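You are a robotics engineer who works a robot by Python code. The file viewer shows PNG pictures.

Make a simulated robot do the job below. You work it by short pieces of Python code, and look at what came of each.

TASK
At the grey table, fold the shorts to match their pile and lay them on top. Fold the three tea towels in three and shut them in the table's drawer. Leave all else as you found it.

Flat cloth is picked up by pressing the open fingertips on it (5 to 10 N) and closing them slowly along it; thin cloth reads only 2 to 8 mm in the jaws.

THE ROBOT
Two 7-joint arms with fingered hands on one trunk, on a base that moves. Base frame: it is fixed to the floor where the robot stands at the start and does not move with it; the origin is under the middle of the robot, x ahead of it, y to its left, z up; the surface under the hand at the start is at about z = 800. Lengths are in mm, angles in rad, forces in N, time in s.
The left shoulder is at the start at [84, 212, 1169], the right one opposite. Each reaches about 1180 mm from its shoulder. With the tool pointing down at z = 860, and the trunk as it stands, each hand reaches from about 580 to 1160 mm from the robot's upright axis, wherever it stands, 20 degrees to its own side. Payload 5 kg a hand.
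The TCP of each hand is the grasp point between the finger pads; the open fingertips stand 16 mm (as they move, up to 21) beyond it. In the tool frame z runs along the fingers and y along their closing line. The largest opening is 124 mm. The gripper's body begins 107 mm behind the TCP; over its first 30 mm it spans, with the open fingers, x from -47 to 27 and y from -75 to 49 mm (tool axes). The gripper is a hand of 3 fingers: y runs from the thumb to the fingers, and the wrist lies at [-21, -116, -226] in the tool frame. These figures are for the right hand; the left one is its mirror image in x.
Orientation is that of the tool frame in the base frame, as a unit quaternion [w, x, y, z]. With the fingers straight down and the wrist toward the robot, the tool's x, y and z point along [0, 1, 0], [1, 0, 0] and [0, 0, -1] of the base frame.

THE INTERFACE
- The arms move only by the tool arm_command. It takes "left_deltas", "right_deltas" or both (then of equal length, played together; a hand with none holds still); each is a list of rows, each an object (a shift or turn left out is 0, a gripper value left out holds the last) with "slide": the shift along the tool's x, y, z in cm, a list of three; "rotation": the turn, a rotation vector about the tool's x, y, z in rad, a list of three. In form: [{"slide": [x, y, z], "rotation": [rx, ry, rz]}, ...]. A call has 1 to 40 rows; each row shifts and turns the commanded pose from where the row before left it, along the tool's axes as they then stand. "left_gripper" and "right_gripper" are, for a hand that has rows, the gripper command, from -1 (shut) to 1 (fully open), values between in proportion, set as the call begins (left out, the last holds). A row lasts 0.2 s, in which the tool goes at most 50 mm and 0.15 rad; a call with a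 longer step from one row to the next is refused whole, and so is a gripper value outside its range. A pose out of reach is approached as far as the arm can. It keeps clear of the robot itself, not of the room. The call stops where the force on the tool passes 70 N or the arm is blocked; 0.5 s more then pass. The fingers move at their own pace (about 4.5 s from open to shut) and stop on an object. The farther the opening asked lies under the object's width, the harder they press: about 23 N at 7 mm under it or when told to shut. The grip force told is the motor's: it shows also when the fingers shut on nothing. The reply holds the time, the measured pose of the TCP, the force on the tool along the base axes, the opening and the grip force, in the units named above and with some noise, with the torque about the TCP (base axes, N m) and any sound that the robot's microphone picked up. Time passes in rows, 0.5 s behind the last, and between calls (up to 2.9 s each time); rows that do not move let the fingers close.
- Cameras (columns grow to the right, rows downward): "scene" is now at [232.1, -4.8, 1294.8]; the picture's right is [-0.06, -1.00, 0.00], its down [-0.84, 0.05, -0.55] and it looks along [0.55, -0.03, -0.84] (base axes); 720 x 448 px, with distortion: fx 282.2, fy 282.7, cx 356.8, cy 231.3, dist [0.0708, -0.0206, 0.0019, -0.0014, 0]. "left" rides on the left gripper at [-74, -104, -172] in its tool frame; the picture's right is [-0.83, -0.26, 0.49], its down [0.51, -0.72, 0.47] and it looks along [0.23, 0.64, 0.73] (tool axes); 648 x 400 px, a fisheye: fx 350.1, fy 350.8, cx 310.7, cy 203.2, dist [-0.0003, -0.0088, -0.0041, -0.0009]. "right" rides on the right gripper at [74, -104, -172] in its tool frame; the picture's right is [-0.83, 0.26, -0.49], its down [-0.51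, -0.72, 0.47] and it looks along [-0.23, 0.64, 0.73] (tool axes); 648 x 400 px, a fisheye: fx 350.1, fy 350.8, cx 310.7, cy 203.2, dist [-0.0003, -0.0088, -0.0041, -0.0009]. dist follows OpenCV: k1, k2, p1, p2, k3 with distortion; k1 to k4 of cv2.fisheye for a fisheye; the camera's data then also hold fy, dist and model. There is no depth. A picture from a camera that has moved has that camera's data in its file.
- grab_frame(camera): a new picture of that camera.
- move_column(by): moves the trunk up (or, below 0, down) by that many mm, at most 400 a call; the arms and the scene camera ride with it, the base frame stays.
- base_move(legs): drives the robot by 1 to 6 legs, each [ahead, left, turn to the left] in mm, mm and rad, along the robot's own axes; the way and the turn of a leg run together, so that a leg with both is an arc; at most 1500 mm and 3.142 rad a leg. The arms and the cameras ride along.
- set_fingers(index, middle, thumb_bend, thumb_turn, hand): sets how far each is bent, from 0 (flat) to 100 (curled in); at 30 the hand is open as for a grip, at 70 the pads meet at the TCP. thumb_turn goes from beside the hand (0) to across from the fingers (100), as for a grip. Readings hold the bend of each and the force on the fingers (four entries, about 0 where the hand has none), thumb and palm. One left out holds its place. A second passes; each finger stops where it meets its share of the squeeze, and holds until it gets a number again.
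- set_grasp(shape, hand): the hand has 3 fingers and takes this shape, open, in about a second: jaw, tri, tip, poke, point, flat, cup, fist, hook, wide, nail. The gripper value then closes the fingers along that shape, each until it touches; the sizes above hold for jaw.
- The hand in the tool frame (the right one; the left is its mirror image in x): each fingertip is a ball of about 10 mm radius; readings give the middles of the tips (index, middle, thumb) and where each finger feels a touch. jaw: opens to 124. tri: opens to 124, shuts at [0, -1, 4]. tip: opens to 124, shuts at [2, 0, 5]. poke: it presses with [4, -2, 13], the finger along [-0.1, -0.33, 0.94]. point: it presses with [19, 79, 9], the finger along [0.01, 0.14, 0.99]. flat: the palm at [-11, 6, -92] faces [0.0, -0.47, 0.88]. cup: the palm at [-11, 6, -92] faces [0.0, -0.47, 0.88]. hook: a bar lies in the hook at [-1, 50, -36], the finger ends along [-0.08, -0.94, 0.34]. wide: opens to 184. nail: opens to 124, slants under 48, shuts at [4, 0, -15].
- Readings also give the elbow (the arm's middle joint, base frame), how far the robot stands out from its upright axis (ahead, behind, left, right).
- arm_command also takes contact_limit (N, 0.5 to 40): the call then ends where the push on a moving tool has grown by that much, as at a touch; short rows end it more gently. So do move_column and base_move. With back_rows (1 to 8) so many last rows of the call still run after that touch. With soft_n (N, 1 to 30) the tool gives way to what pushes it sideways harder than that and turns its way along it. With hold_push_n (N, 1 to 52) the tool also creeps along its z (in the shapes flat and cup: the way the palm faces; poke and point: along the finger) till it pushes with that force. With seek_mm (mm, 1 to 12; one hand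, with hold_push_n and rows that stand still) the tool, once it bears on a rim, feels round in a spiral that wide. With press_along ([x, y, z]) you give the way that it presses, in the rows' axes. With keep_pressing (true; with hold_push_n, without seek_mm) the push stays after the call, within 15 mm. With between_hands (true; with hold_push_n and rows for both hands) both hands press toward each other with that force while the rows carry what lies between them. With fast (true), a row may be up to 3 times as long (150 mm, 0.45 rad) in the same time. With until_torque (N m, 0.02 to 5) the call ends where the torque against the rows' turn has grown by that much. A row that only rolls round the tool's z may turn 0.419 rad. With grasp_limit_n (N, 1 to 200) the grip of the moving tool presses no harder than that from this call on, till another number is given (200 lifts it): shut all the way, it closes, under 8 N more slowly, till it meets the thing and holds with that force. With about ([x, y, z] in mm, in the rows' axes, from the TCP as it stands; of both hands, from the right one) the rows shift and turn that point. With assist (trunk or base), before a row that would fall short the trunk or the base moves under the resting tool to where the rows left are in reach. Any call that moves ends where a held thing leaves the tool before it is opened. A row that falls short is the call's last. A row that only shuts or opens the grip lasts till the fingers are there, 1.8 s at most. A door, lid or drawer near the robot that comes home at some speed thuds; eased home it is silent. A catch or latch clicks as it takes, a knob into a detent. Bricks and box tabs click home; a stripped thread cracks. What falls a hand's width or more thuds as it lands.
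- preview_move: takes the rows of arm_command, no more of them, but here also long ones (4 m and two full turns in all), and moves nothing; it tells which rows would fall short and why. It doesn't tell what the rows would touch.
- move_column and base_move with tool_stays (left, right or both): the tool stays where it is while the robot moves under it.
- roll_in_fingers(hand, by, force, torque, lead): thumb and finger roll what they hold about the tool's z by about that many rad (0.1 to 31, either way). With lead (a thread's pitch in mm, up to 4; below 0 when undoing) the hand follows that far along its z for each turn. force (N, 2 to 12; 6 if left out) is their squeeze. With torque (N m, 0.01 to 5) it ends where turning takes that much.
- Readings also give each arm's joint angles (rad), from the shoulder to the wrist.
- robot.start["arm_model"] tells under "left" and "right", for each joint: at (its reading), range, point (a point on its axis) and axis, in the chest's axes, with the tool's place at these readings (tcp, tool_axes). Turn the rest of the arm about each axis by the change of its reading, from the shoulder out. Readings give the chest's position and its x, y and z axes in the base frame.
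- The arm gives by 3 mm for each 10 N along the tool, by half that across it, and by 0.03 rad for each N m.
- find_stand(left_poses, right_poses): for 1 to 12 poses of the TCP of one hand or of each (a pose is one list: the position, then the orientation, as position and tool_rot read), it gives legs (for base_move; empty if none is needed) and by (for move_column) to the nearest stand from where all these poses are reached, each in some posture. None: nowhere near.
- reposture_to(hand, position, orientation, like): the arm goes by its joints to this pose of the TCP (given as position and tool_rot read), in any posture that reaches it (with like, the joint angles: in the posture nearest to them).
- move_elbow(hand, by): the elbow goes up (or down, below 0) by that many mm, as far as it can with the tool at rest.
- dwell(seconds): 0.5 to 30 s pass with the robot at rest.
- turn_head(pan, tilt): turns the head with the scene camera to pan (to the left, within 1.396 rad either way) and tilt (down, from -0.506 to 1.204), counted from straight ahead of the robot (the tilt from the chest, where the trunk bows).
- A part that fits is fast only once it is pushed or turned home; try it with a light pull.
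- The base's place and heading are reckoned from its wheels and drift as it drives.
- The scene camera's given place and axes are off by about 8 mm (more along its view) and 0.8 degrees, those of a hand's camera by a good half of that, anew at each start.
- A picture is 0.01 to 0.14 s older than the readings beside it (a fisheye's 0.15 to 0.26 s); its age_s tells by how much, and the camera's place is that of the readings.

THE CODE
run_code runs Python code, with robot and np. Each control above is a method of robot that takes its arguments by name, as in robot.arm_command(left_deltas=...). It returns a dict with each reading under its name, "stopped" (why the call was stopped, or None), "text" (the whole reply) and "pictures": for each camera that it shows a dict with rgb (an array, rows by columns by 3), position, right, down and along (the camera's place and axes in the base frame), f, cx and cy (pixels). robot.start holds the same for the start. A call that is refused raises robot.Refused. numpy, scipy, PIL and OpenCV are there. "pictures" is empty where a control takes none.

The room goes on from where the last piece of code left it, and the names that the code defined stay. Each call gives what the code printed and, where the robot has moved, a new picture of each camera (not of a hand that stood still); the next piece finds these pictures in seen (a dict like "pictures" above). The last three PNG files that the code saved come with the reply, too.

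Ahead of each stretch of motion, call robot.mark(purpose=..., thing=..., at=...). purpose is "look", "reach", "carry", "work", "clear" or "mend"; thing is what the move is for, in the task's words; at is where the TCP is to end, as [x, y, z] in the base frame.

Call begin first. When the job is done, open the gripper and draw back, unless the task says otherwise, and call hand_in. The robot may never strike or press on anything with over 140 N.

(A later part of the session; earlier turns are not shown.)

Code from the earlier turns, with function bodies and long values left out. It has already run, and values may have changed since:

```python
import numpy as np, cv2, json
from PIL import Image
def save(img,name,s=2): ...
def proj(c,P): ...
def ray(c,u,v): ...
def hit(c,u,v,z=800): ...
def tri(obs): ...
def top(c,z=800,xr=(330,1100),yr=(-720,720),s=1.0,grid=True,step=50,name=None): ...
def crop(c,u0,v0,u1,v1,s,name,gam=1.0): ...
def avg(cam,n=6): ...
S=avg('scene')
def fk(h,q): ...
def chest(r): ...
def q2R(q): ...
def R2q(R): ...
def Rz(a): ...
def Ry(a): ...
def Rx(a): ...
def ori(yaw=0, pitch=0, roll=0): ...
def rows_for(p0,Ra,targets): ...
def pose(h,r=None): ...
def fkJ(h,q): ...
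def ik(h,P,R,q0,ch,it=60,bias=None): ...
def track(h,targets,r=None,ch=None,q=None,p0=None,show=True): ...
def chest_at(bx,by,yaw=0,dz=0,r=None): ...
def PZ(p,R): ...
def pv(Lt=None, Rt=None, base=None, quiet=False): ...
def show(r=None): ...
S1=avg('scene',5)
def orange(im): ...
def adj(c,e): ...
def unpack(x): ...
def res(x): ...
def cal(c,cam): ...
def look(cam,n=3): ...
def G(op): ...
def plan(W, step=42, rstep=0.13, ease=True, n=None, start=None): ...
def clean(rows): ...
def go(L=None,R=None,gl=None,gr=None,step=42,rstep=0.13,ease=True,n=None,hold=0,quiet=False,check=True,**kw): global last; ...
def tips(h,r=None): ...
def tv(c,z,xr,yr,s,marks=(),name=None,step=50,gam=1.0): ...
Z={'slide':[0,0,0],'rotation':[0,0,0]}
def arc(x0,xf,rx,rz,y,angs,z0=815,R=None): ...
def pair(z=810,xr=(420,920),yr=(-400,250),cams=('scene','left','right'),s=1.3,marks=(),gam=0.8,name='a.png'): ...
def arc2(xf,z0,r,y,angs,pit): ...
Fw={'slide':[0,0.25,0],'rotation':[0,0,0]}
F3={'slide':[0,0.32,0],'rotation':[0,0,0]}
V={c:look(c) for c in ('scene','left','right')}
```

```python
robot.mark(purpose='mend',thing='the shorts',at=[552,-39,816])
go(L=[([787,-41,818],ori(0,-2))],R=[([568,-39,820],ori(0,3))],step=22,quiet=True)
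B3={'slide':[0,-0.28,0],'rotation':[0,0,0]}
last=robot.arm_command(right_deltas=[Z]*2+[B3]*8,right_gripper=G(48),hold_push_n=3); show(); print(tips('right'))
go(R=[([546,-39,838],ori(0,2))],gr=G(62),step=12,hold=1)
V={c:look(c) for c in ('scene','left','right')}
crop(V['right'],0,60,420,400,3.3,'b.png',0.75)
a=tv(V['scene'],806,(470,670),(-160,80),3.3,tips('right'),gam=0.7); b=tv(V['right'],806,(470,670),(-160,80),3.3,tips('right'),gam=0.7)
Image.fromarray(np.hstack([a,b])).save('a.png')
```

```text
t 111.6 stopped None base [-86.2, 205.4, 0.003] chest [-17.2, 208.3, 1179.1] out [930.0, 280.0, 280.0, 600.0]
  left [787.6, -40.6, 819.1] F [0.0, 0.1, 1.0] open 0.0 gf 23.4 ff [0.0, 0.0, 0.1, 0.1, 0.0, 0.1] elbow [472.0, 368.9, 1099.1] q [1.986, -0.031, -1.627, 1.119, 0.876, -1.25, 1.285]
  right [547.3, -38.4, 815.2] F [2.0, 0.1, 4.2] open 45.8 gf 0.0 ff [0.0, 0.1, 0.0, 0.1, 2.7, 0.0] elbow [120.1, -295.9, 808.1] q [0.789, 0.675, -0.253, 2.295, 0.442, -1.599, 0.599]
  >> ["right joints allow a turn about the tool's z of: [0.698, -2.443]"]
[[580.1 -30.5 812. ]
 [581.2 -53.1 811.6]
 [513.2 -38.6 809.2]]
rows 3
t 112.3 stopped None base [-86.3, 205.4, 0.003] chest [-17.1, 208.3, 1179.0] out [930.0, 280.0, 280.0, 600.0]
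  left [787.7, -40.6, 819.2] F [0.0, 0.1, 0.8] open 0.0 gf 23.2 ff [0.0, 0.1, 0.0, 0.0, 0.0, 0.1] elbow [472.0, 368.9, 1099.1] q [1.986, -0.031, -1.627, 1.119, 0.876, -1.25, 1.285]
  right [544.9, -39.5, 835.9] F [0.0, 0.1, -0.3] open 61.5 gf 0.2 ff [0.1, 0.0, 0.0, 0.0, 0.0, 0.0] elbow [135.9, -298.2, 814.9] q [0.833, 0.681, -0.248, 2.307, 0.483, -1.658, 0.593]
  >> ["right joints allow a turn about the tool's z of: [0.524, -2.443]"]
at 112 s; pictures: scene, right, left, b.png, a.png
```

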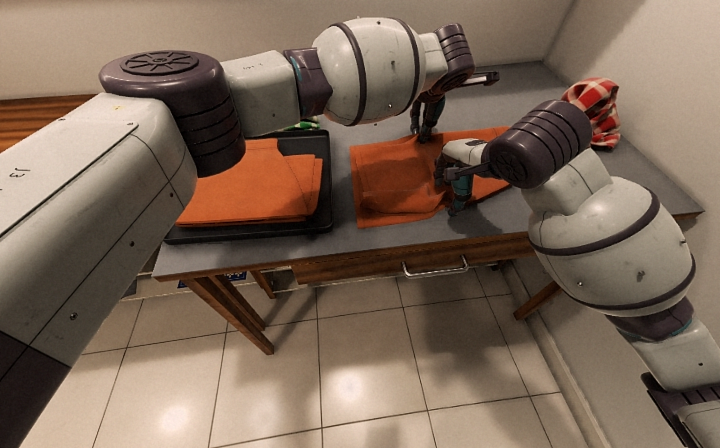

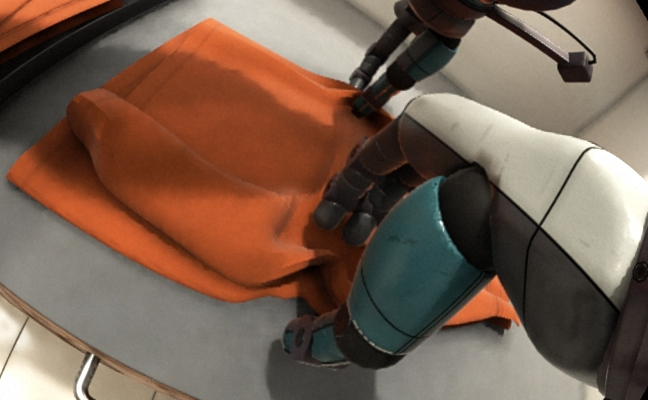

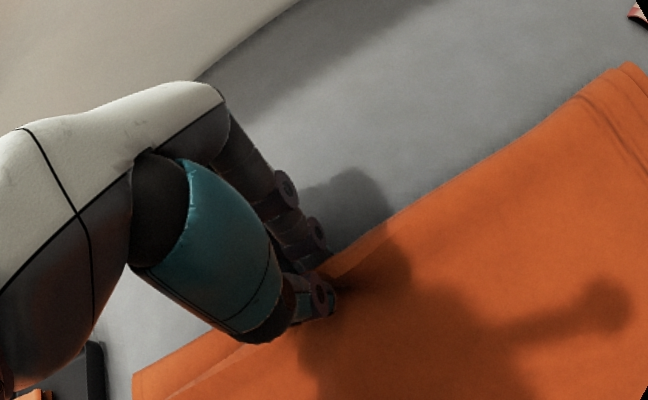

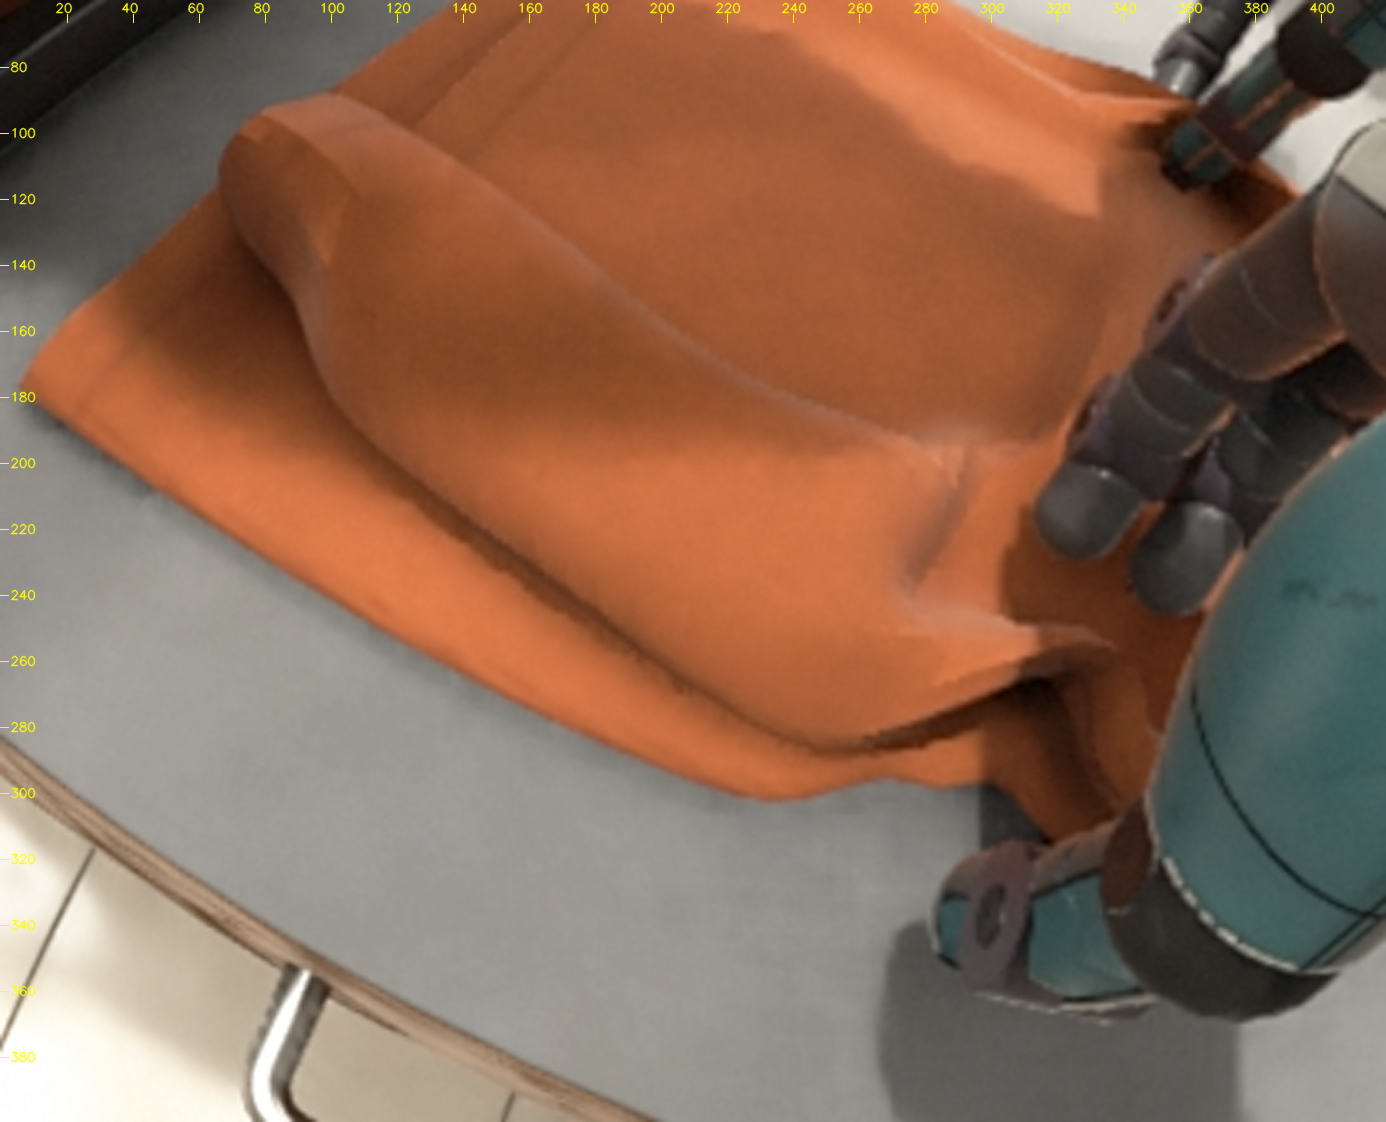

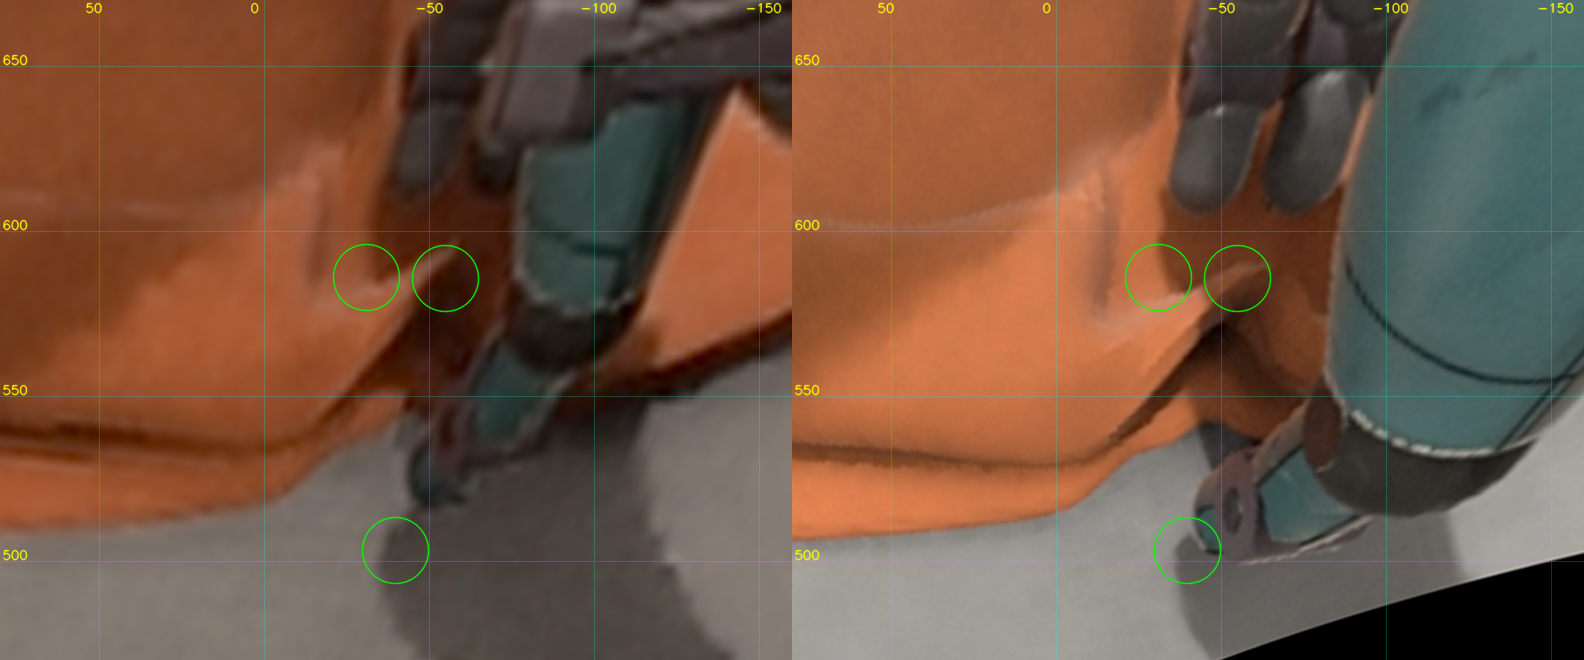

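```python
robot.mark(purpose='mend',thing='the shorts',at=[572,-39,816])
go(R=[([568,-39,838],ori(0,2)),([572,-39,819],ori(0,1.7))],step=14,quiet=True)
last=robot.arm_command(right_deltas=[Z]*6,hold_push_n=10); show(); print(tips('right'),last['right_torque'])
```

```text
t 115.2 stopped None base [-86.2, 205.4, 0.003] chest [-17.9, 208.4, 1179.0] out [930.0, 280.0, 280.0, 590.0]
  left [787.0, -40.4, 819.2] F [0.3, 0.0, 0.9] open 0.0 gf 22.8 ff [0.1, 0.0, 0.1, 0.1, 0.0, 0.0] elbow [472.0, 368.9, 1099.1] q [1.986, -0.031, -1.627, 1.119, 0.874, -1.25, 1.286]
  right [572.5, -38.6, 814.2] F [-0.1, 0.3, 9.2] open 62.2 gf 0.1 ff [0.0, 0.0, 0.0, 0.0, 3.0, 0.0] elbow [143.1, -286.9, 809.1] q [0.846, 0.654, -0.274, 2.225, 0.457, -1.604, 0.576]
  >> ["right joints allow a turn about the tool's z of: [0.698, -1.92]"]
[[614.4 -30.3 812. ]
 [613.  -54.5 810.4]
 [530.9 -38.6 808.2]] [-0.04, -0.13, -0.05]
at 115 s; pictures: scene, right
```

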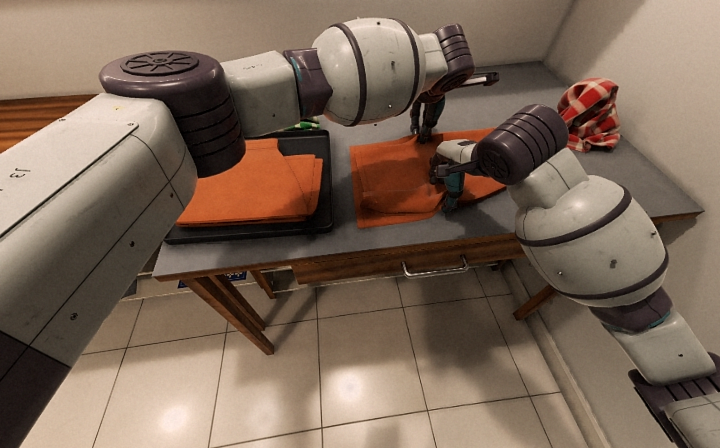

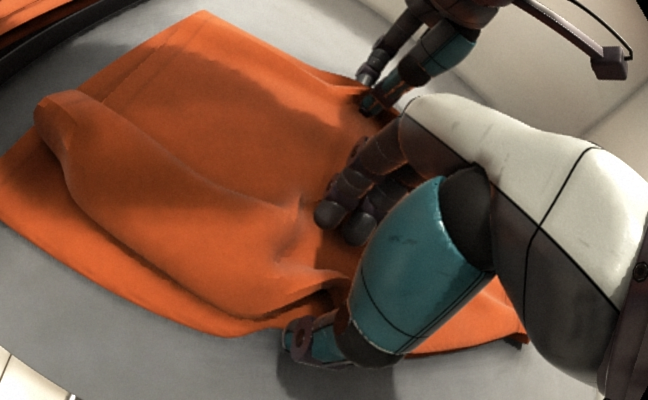

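```python
last=robot.arm_command(right_deltas=[F3]*6+[Z]*1,right_gripper=G(26),hold_push_n=10); show(); print(tips('right'),last['right_torque'])
V={c:look(c) for c in ('scene','right')}
crop(V['right'],160,160,420,400,5,'b.png',0.6)
```

```text
t 117.2 stopped None base [-86.2, 205.4, 0.003] chest [-18.1, 208.4, 1179.0] out [930.0, 280.0, 280.0, 580.0]
  left [786.9, -40.4, 819.4] F [0.2, 0.1, 0.9] open 0.0 gf 22.7 ff [0.0, 0.1, 0.0, 0.0, 0.0, 0.1] elbow [472.0, 368.9, 1099.1] q [1.986, -0.031, -1.627, 1.119, 0.874, -1.25, 1.286]
  right [591.4, -38.3, 813.8] F [-1.1, -0.1, 10.0] open 20.8 gf 2.7 ff [0.0, 0.0, 0.0, 0.1, 0.0, 0.0] elbow [156.0, -280.9, 809.9] q [0.881, 0.639, -0.288, 2.178, 0.456, -1.592, 0.559]
  >> ["right joints allow a turn about the tool's z of: [0.698, -1.745]"]
[[605.2 -30.3 810.8]
 [608.9 -53.5 811.1]
 [576.4 -37.2 812.5]] [-0.06, -0.08, -0.01]
at 117 s; pictures: scene, right, b.png
```

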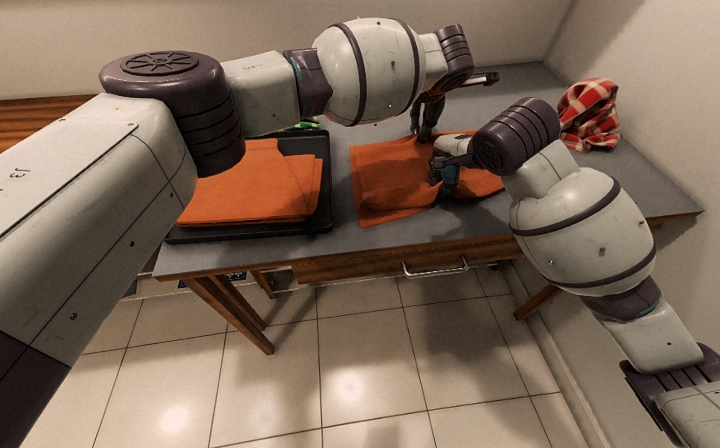

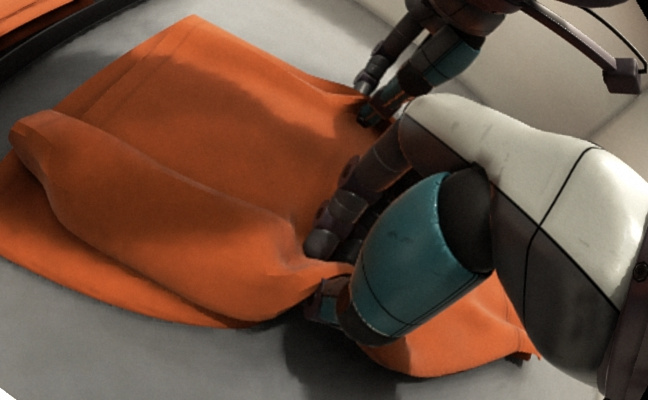

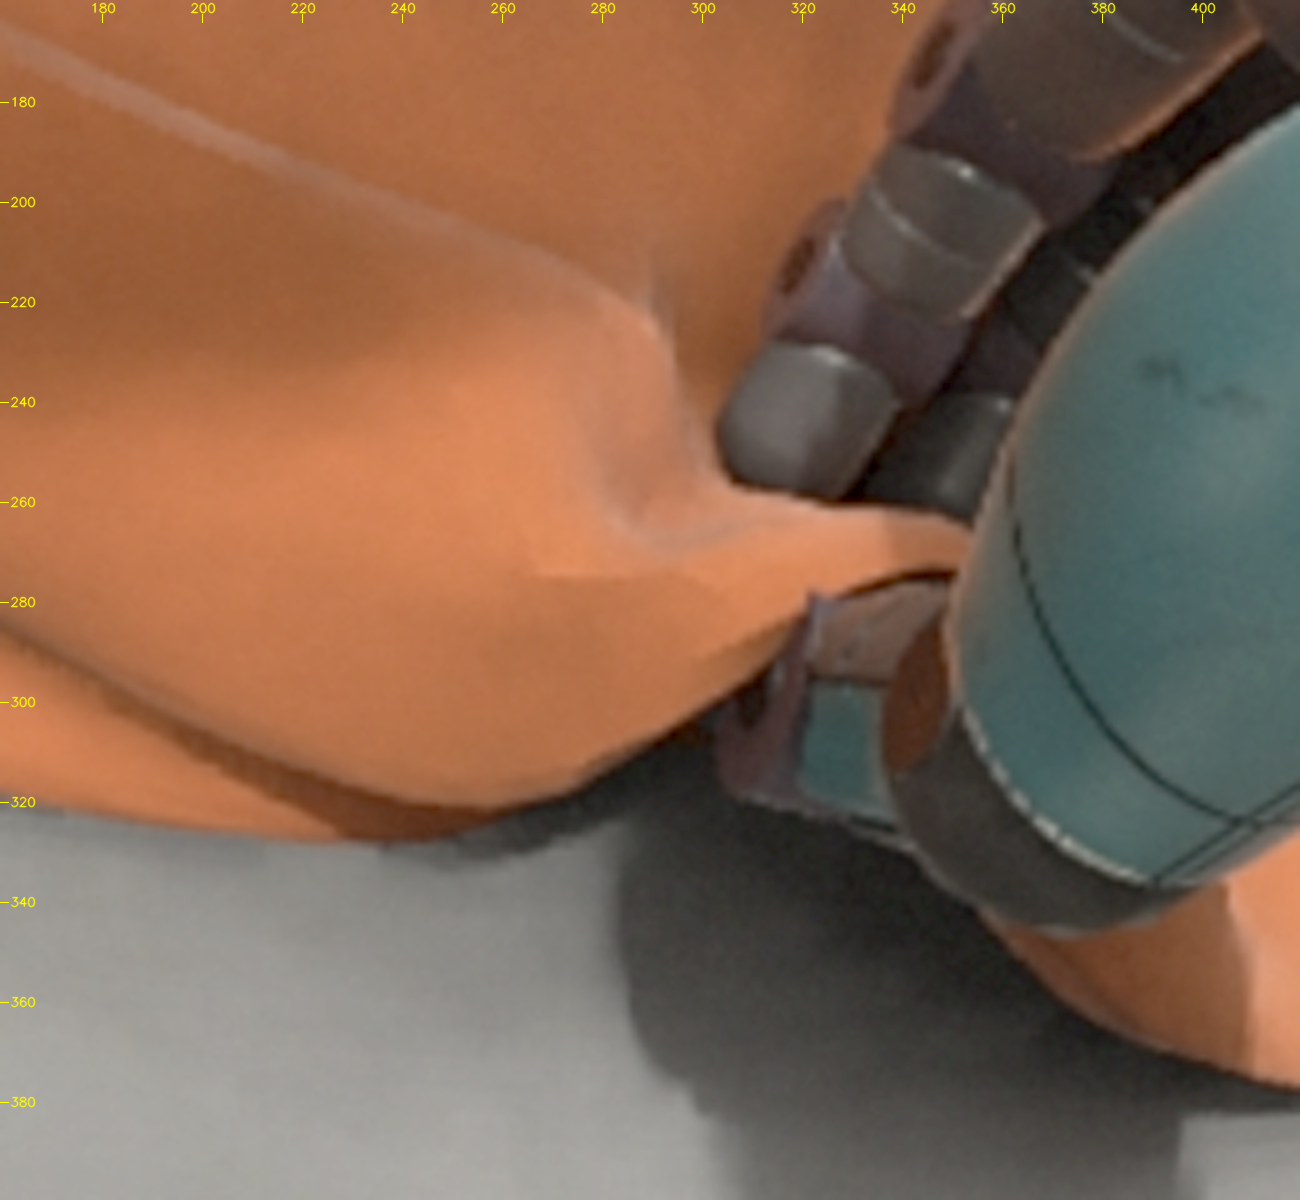

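```python
last=robot.arm_command(right_deltas=[Fw]*3+[Z]*3,right_gripper=-1,hold_push_n=8); show(); print(tips('right'))
robot.mark(purpose='work',thing='the shorts',at=[592,-39,890])
go(L=[([785,-41,886],ori())],R=[([594,-39,890],ori())],step=22)
V={c:look(c) for c in ('scene','left','right')}
crop(V['scene'],320,90,600,260,5,'b.png',0.7)
```

```text
t 118.9 stopped None base [-86.2, 205.4, 0.003] chest [-18.2, 208.3, 1179.0] out [930.0, 280.0, 280.0, 580.0]
  left [786.8, -40.5, 819.5] F [0.2, 0.0, 0.7] open 0.0 gf 22.6 ff [0.0, 0.0, 0.1, 0.1, 0.0, 0.1] elbow [472.0, 368.9, 1099.1] q [1.986, -0.031, -1.627, 1.119, 0.874, -1.25, 1.286]
  right [597.8, -38.8, 814.4] F [-4.6, 0.9, 9.0] open 9.8 gf 22.8 ff [0.1, 0.1, 0.0, 0.0, 0.1, 0.0] elbow [162.0, -279.0, 811.1] q [0.895, 0.634, -0.293, 2.161, 0.459, -1.593, 0.553]
  >> ["right joints allow a turn about the tool's z of: [0.698, -1.571]"]
[[606.8 -30.  811.5]
 [608.3 -53.9 811.4]
 [584.2 -39.8 812. ]]
rows 5
t 121.0 stopped None base [-86.2, 205.4, 0.003] chest [-16.8, 208.4, 1178.8] out [930.0, 280.0, 280.0, 580.0]
  left [785.8, -40.7, 884.9] F [-0.8, -0.2, -1.1] open 0.0 gf 23.1 ff [0.1, 0.1, 0.1, 0.0, 0.0, 0.0] elbow [477.1, 380.1, 1133.0] q [2.058, -0.009, -1.593, 1.189, 0.895, -1.309, 1.297]
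  right [596.0, -38.9, 885.5] F [0.5, 0.1, -0.8] open 3.0 gf 23.7 ff [0.0, 0.0, 0.0, 0.1, 0.1, 0.0] elbow [212.0, -277.0, 836.0] q [1.038, 0.628, -0.283, 2.185, 0.548, -1.78, 0.559]
  >> ["left joints allow a turn about the tool's z of: [1.92, -1.047]", "right joints allow a turn about the tool's z of: [0.524, -1.571]"]
at 121 s; pictures: scene, right, left, b.png
```

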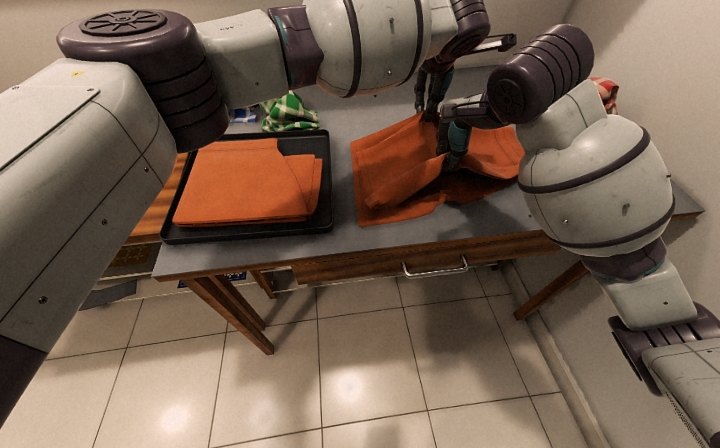

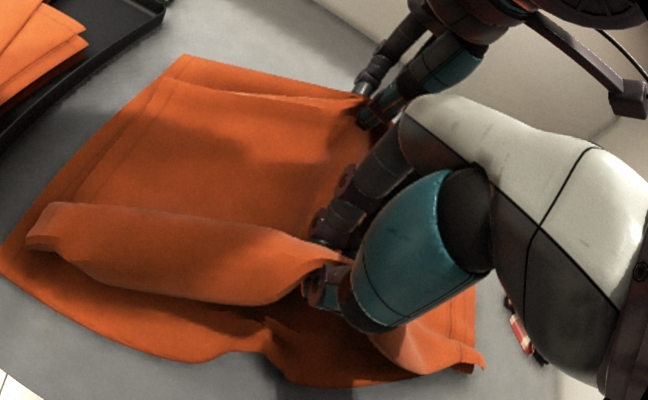

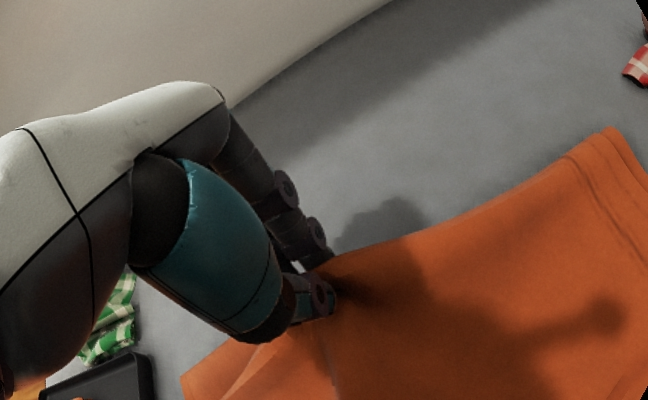

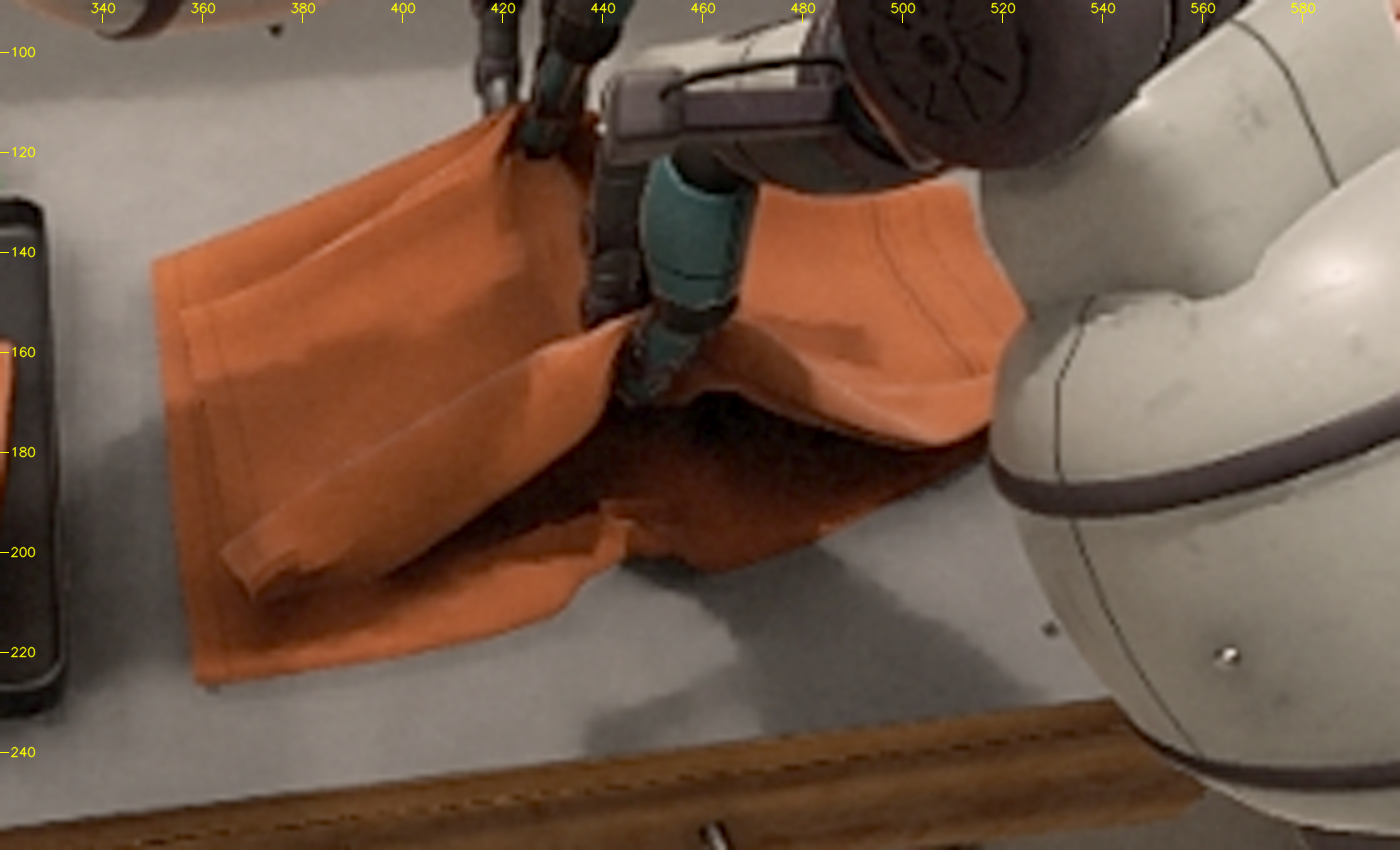

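```python
a=tv(V['scene'],804,(400,850),(-350,220),1.5,gam=0.6); b=tv(V['right'],804,(400,850),(-350,220),1.5,gam=0.6)
Image.fromarray(np.hstack([a,b])).save('a.png')
Sx=cal(S,'scene');S1x=cal(S1,'scene');Sn=V['scene']
crop(Sx,290,265,420,325,8,'b.png',0.7); crop(Sn,375,230,505,290,8,'c.png',0.7)
```

```text
at 121 s; pictures: a.png, b.png, c.png
```

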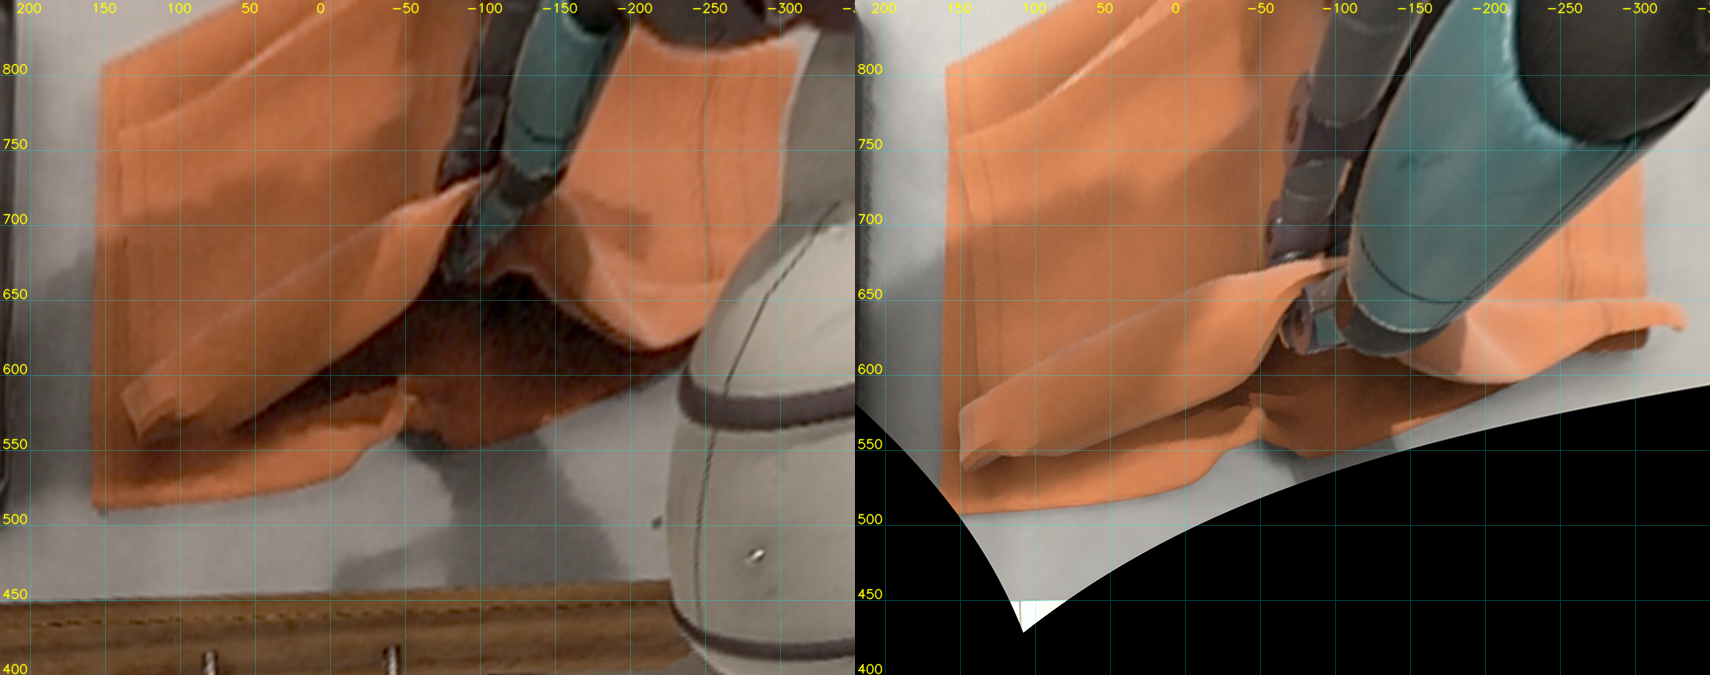

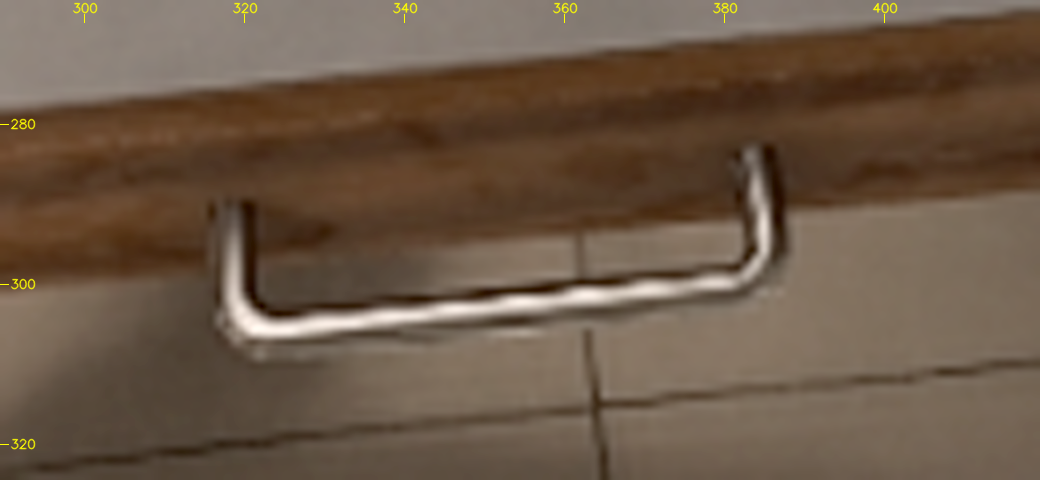

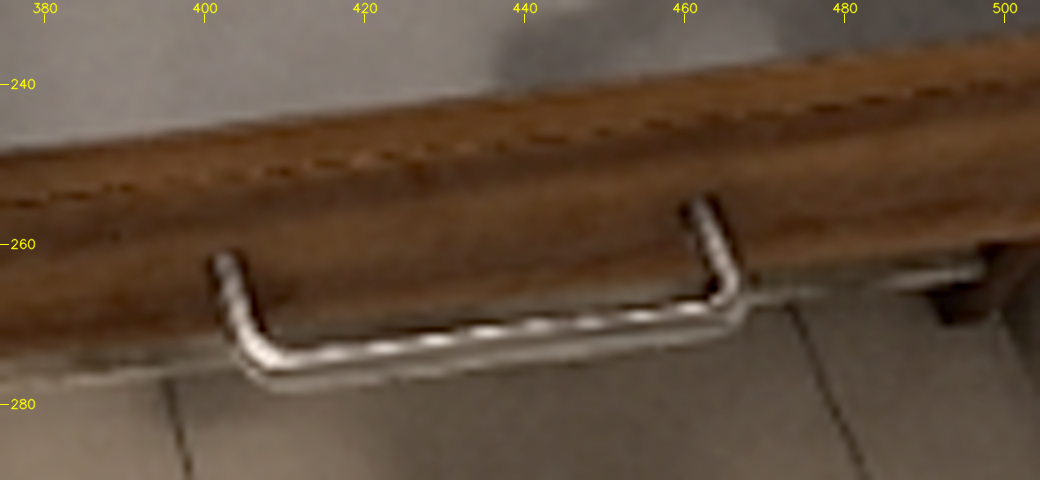

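```python
print('post L',tri([(Sx,318.3,290),(Sn,402,261.5)]),'post R',tri([(Sx,383.8,283.5),(Sn,461.5,255)]))
print('bar L',tri([(Sx,320,305),(Sn,407.5,275)]),'bar R',tri([(Sx,384.5,299),(Sn,465.5,268)]))
print('edge',hit(Sn,440,241,799),hit(Sn,400,245.5,799),hit(Sx,360,272.5,799))
Lq=[([786,-41,824],ori()),([670,-41,824],ori())]*1+[([670,-41,824],ori())]*4
Rq=[([612,-39,816],ori()),([470,-39,816],ori()),([430,-39,840],ori(0,25)),([405,-39,810],ori(0,50)),([432,-39,803],ori(0,50)),([500,-39,1100],ori(0,50))]
Lq[-1]=([740,-41,1100],ori())
for b in [None,(-150,205,0),(-200,205,0)]: pv(Lq,Rq,b)
```

```text
post L (array([459.3,  62.7, 722.7]), [0.5, 0.5]) post R (array([463.7, -79.1, 722.2]), [0.3, 0.3])
bar L (array([424.5,  57.9, 724.4]), [0.9, 0.9]) bar R (array([428.7, -76.3, 723.8]), [0.4, 0.4])
edge [458.7  -9.  799. ] [456.2  77.  799. ] [457.5 -26.8 799. ]
None right hand would fall short: row 3, 4, 5, 6 (row 3: joint 4 at its end (1 is at the shoulder); short by 37.0 mm and 0.349 rad; the last pose is in reach with the trunk moved by 200.0 mm; with assist the robot looks for a place from which the rows are in reach)
(-150, 205, 0) right hand would fall short: row 3, 4, 6 (row 3: joint 4 at its end (1 is at the shoulder); short by 7.0 mm and 0.052 rad; the last pose is in reach with the trunk moved by 100.0 mm; with assist the robot looks for a place from which the rows are in reach)
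(-200, 205, 0) every row is in reach
at 121 s; pictures: scene
```

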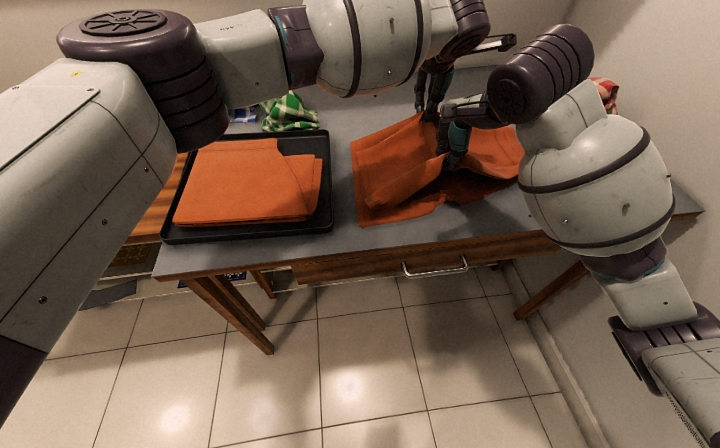

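```python
robot.mark(purpose='mend',thing='the shorts',at=[480,-40,816])
go(L=[([786,-41,850],ori()),([786,-41,826],ori())],R=[([610,-40,850],ori(0,3)),([612,-40,822],ori(0,5))],step=22,quiet=True)
last=robot.arm_command(right_deltas=[Z]*5+[{'slide':[0,-0.6,0],'rotation':[0,0,0]}]*3,hold_push_n=5,keep_pressing=True); show(); print(tips('right'))
last=robot.base_move(legs=[[-115,0,0]]); show(); print(tips('right'))
V=pair(z=804,xr=(330,780),yr=(-400,250))
```

```text
t 125.2 stopped None base [-86.2, 205.4, 0.003] chest [-17.2, 208.5, 1179.4] out [920.0, 280.0, 280.0, 580.0]
  left [785.2, -41.3, 825.9] F [-0.7, 0.1, 0.4] open 0.0 gf 23.1 ff [0.0, 0.0, 0.0, 0.0, 0.0, 0.0] elbow [472.9, 374.2, 1101.9] q [1.991, -0.021, -1.632, 1.157, 0.841, -1.258, 1.33]
  right [594.9, -40.1, 816.6] F [3.0, 0.4, 1.9] open 2.5 gf 22.9 ff [0.0, 0.0, 0.1, 0.0, 0.0, 0.0] elbow [145.9, -282.0, 807.0] q [0.853, 0.642, -0.278, 2.197, 0.417, -1.543, 0.559]
  >> ["right joints allow a turn about the tool's z of: [0.698, -1.745]"]
[[603.8 -32.2 813.5]
 [602.1 -55.1 814.2]
 [586.7 -40.6 813.6]]
t 127.0 stopped None base [-200.7, 210.9, -0.002] chest [-132.7, 207.8, 1179.4] out [930.0, 280.0, 280.0, 580.0]
  left [669.7, -41.6, 825.3] F [-0.3, -0.2, 0.4] open 0.0 gf 23.7 ff [0.0, 0.0, 0.0, 0.0, 0.0, 0.0] elbow [357.0, 372.9, 1102.1] q [1.993, -0.021, -1.632, 1.157, 0.841, -1.258, 1.33]
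  right [478.5, -40.3, 815.5] F [0.7, 0.4, 0.6] open 2.5 gf 23.2 ff [0.1, 0.0, 0.0, 0.1, 0.0, 0.0] elbow [30.1, -283.1, 807.0] q [0.853, 0.642, -0.278, 2.199, 0.419, -1.545, 0.559]
[[488.1 -33.1 812.3]
 [485.7 -55.3 813.1]
 [470.3 -40.8 812.6]]
at 127 s; pictures: scene, right, left, a.png
```

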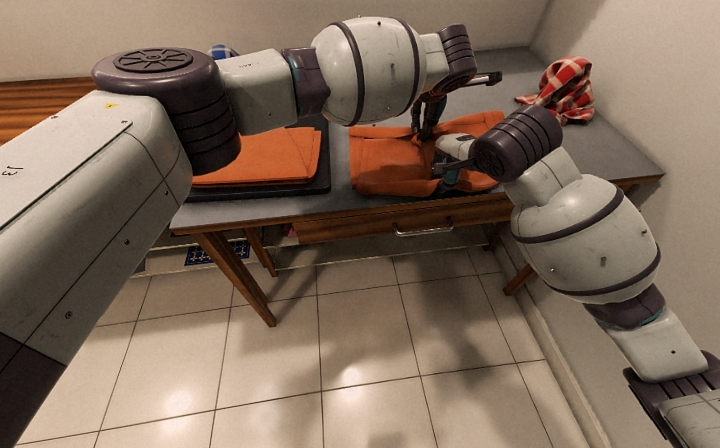

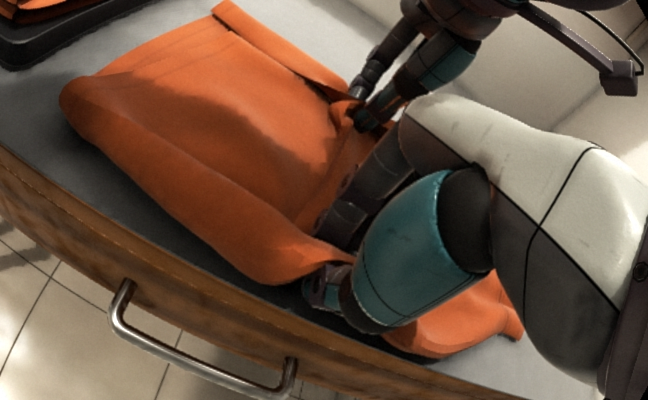

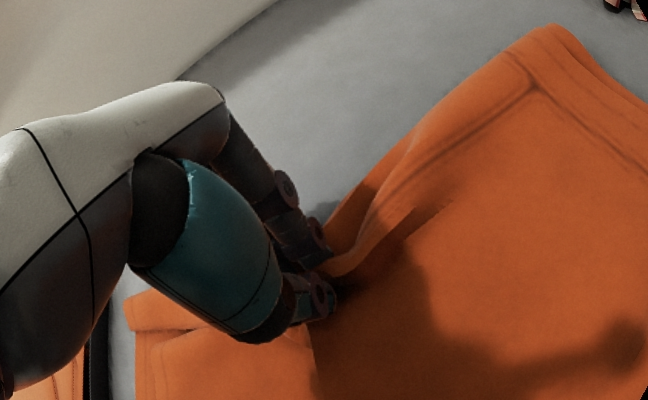

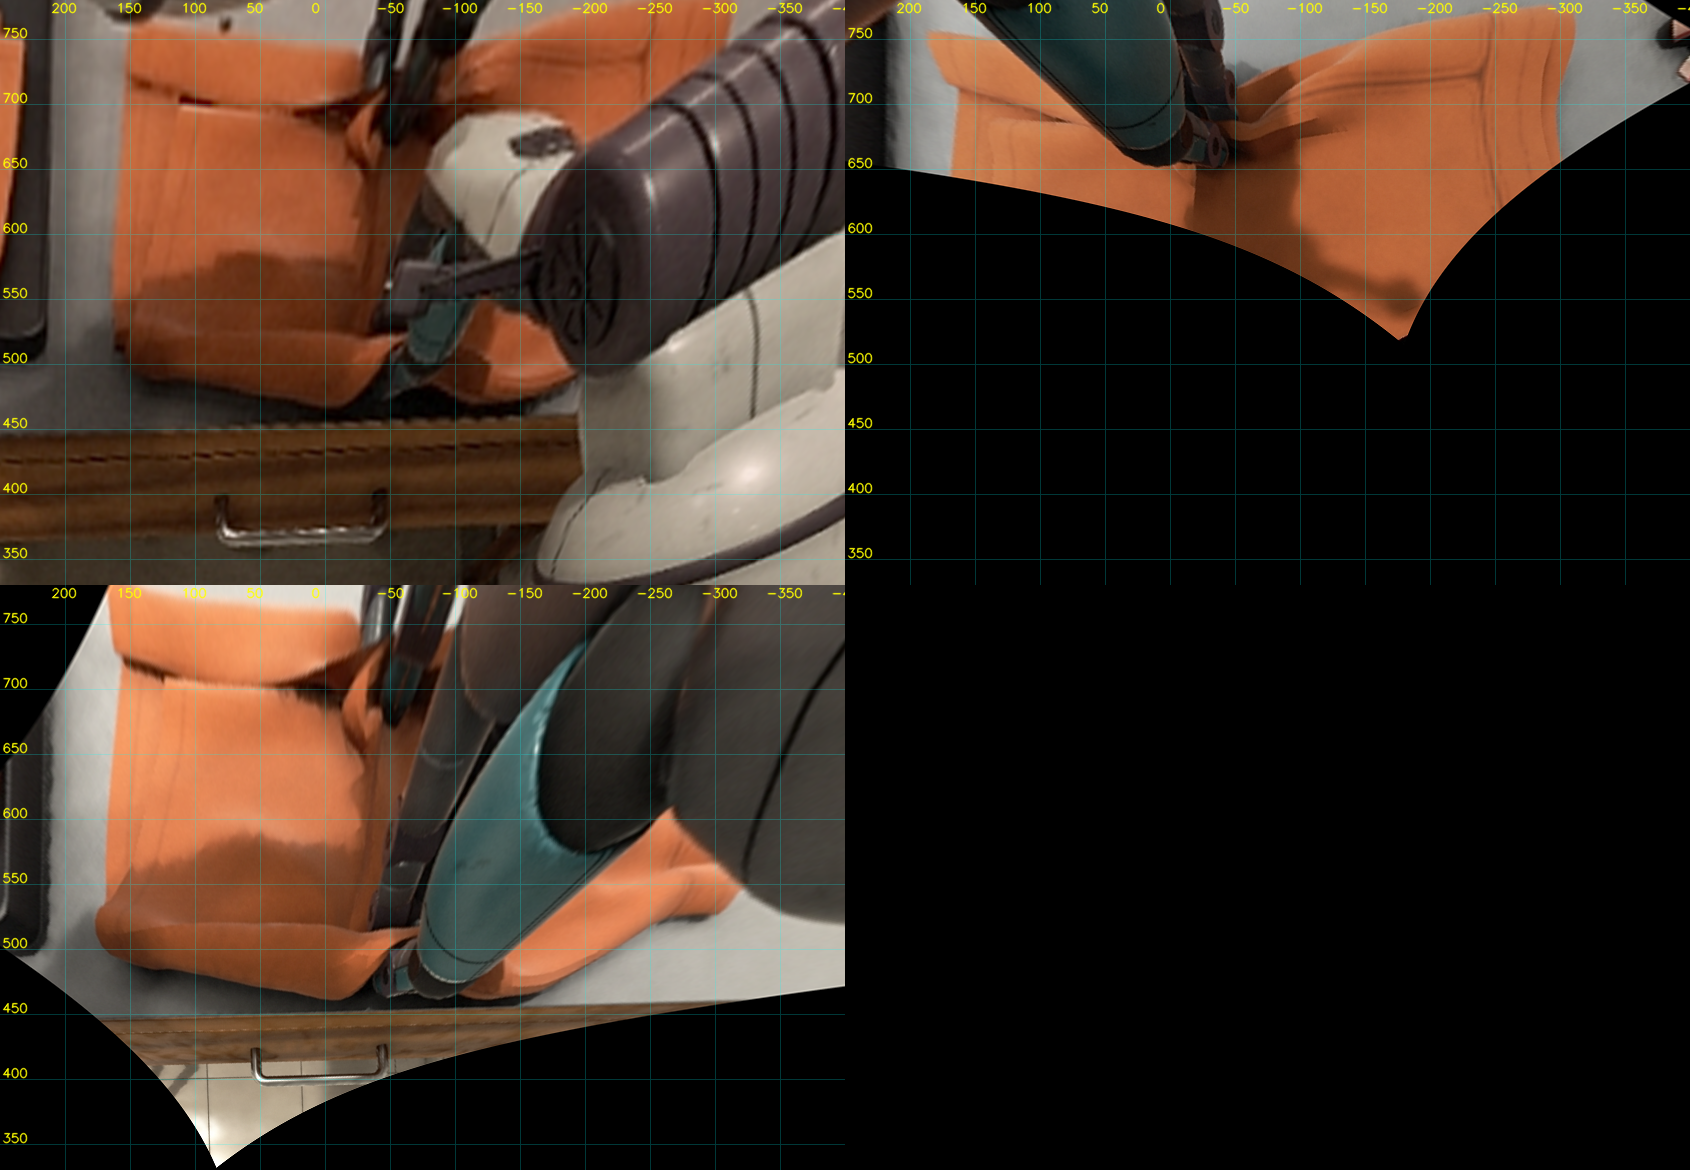

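```python
robot.mark(purpose='mend',thing='the shorts',at=[795,-41,832])
go(L=[([715,-41,862],ori(0,5)),([800,-41,850],ori(0,14)),([797,-41,828],ori(0,14))],R=[([530,-42,870],ori(0,3)),([630,-45,905],ori(15,0)),([650,-46,912],ori(25,0))],step=28)
V=pair(z=804,xr=(400,850),yr=(-400,250))
```

```text
Traceback (most recent call last):
  File "code46", line 3, in <module>
    go(L=[([715,-41,862],ori(0,5)),([800,-41,850],ori(0,14)),([797,-41,828],ori(0,14))],R=[([530,-42,870],ori(0,3)),([630,-45,905],ori(15,0)),([650,-46,912],ori(25,0))],step=28)
    ~~^^^^^^^^^^^^^^^^^^^^^^^^^^^^^^^^^^^^^^^^^^^^^^^^^^^^^^^^^^^^^^^^^^^^^^^^^^^^^^^^^^^^^^^^^^^^^^^^^^^^^^^^^^^^^^^^^^^^^^^^^^^^^^^^^^^^^^^^^^^^^^^^^^^^^^^^^^^^^^^^^^^^^^^^^^^
  File "code11", line 38, in go
    if 'fall short' in t: raise RuntimeError('NOT MOVED: '+t)
                          ^^^^^^^^^^^^^^^^^^^^^^^^^^^^^^^^^^^
RuntimeError: NOT MOVED: left hand would fall short: row 8 (row 8: the arm would meet the other arm; short by 11.0 mm and 0.035 rad; another posture of the arm reaches the last pose; with assist the robot looks for a place from which the rows are in reach)
right hand would fall short: row 7, 8 (row 7: the arm would meet the other arm; short by 25.0 mm and 0.052 rad; the last pose is in reach with the trunk moved by -50.0 mm; with assist the robot looks for a place from which the rows are in reach)
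left fingertips at the last pose, as now bent (base frame): [[798.0, -51.0, 825.0], [797.0, -26.0, 825.0], [779.0, -42.0, 820.0]]
right fingertips at the last pose, as now bent (base frame): [[655.0, -36.0, 908.0], [661.0, -57.0, 909.0], [642.0, -51.0, 910.0]]
at 127 s; pictures: scene
```

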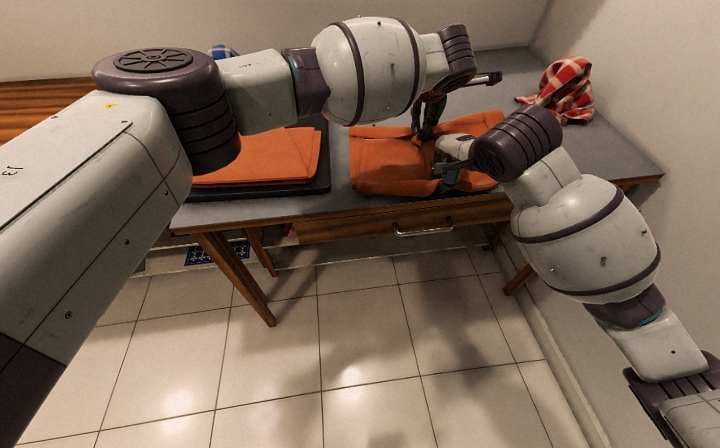

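```python
go(L=[([715,-41,862],ori(-10,3)),([792,-41,848],ori(-25,8)),([790,-41,828],ori(-25,8))],R=[([528,-42,865],ori(0,3)),([603,-44,880],ori(12,3)),([606,-44,880],ori(15,3))],step=28)
V=pair(z=804,xr=(400,850),yr=(-400,250))
```

```text
rows 8
t 129.1 stopped None base [-200.9, 210.9, -0.002] chest [-133.2, 207.7, 1179.2] out [1050.0, 280.0, 280.0, 560.0]
  left [787.8, -41.0, 832.8] F [0.3, -0.6, 8.6] open 0.0 gf 23.1 ff [0.0, 0.0, 0.0, 0.0, 0.0, 0.1] elbow [350.0, 339.1, 1090.9] q [1.962, -0.093, -1.539, 0.731, 1.066, -0.803, 0.564]
  right [605.2, -44.3, 876.6] F [-0.1, 0.8, -8.5] open 2.5 gf 23.1 ff [0.1, 0.0, 0.0, 0.1, 0.0, 0.1] elbow [149.9, -260.1, 863.0] q [1.19, 0.588, -0.332, 1.836, 0.688, -1.508, 0.208]
  >> ["left joints allow a turn about the tool's z of: [0.524, -0.349]", "right joints allow a turn about the tool's z of: [0.698, -2.618]"]
at 129 s; pictures: scene, right, left, a.png
```

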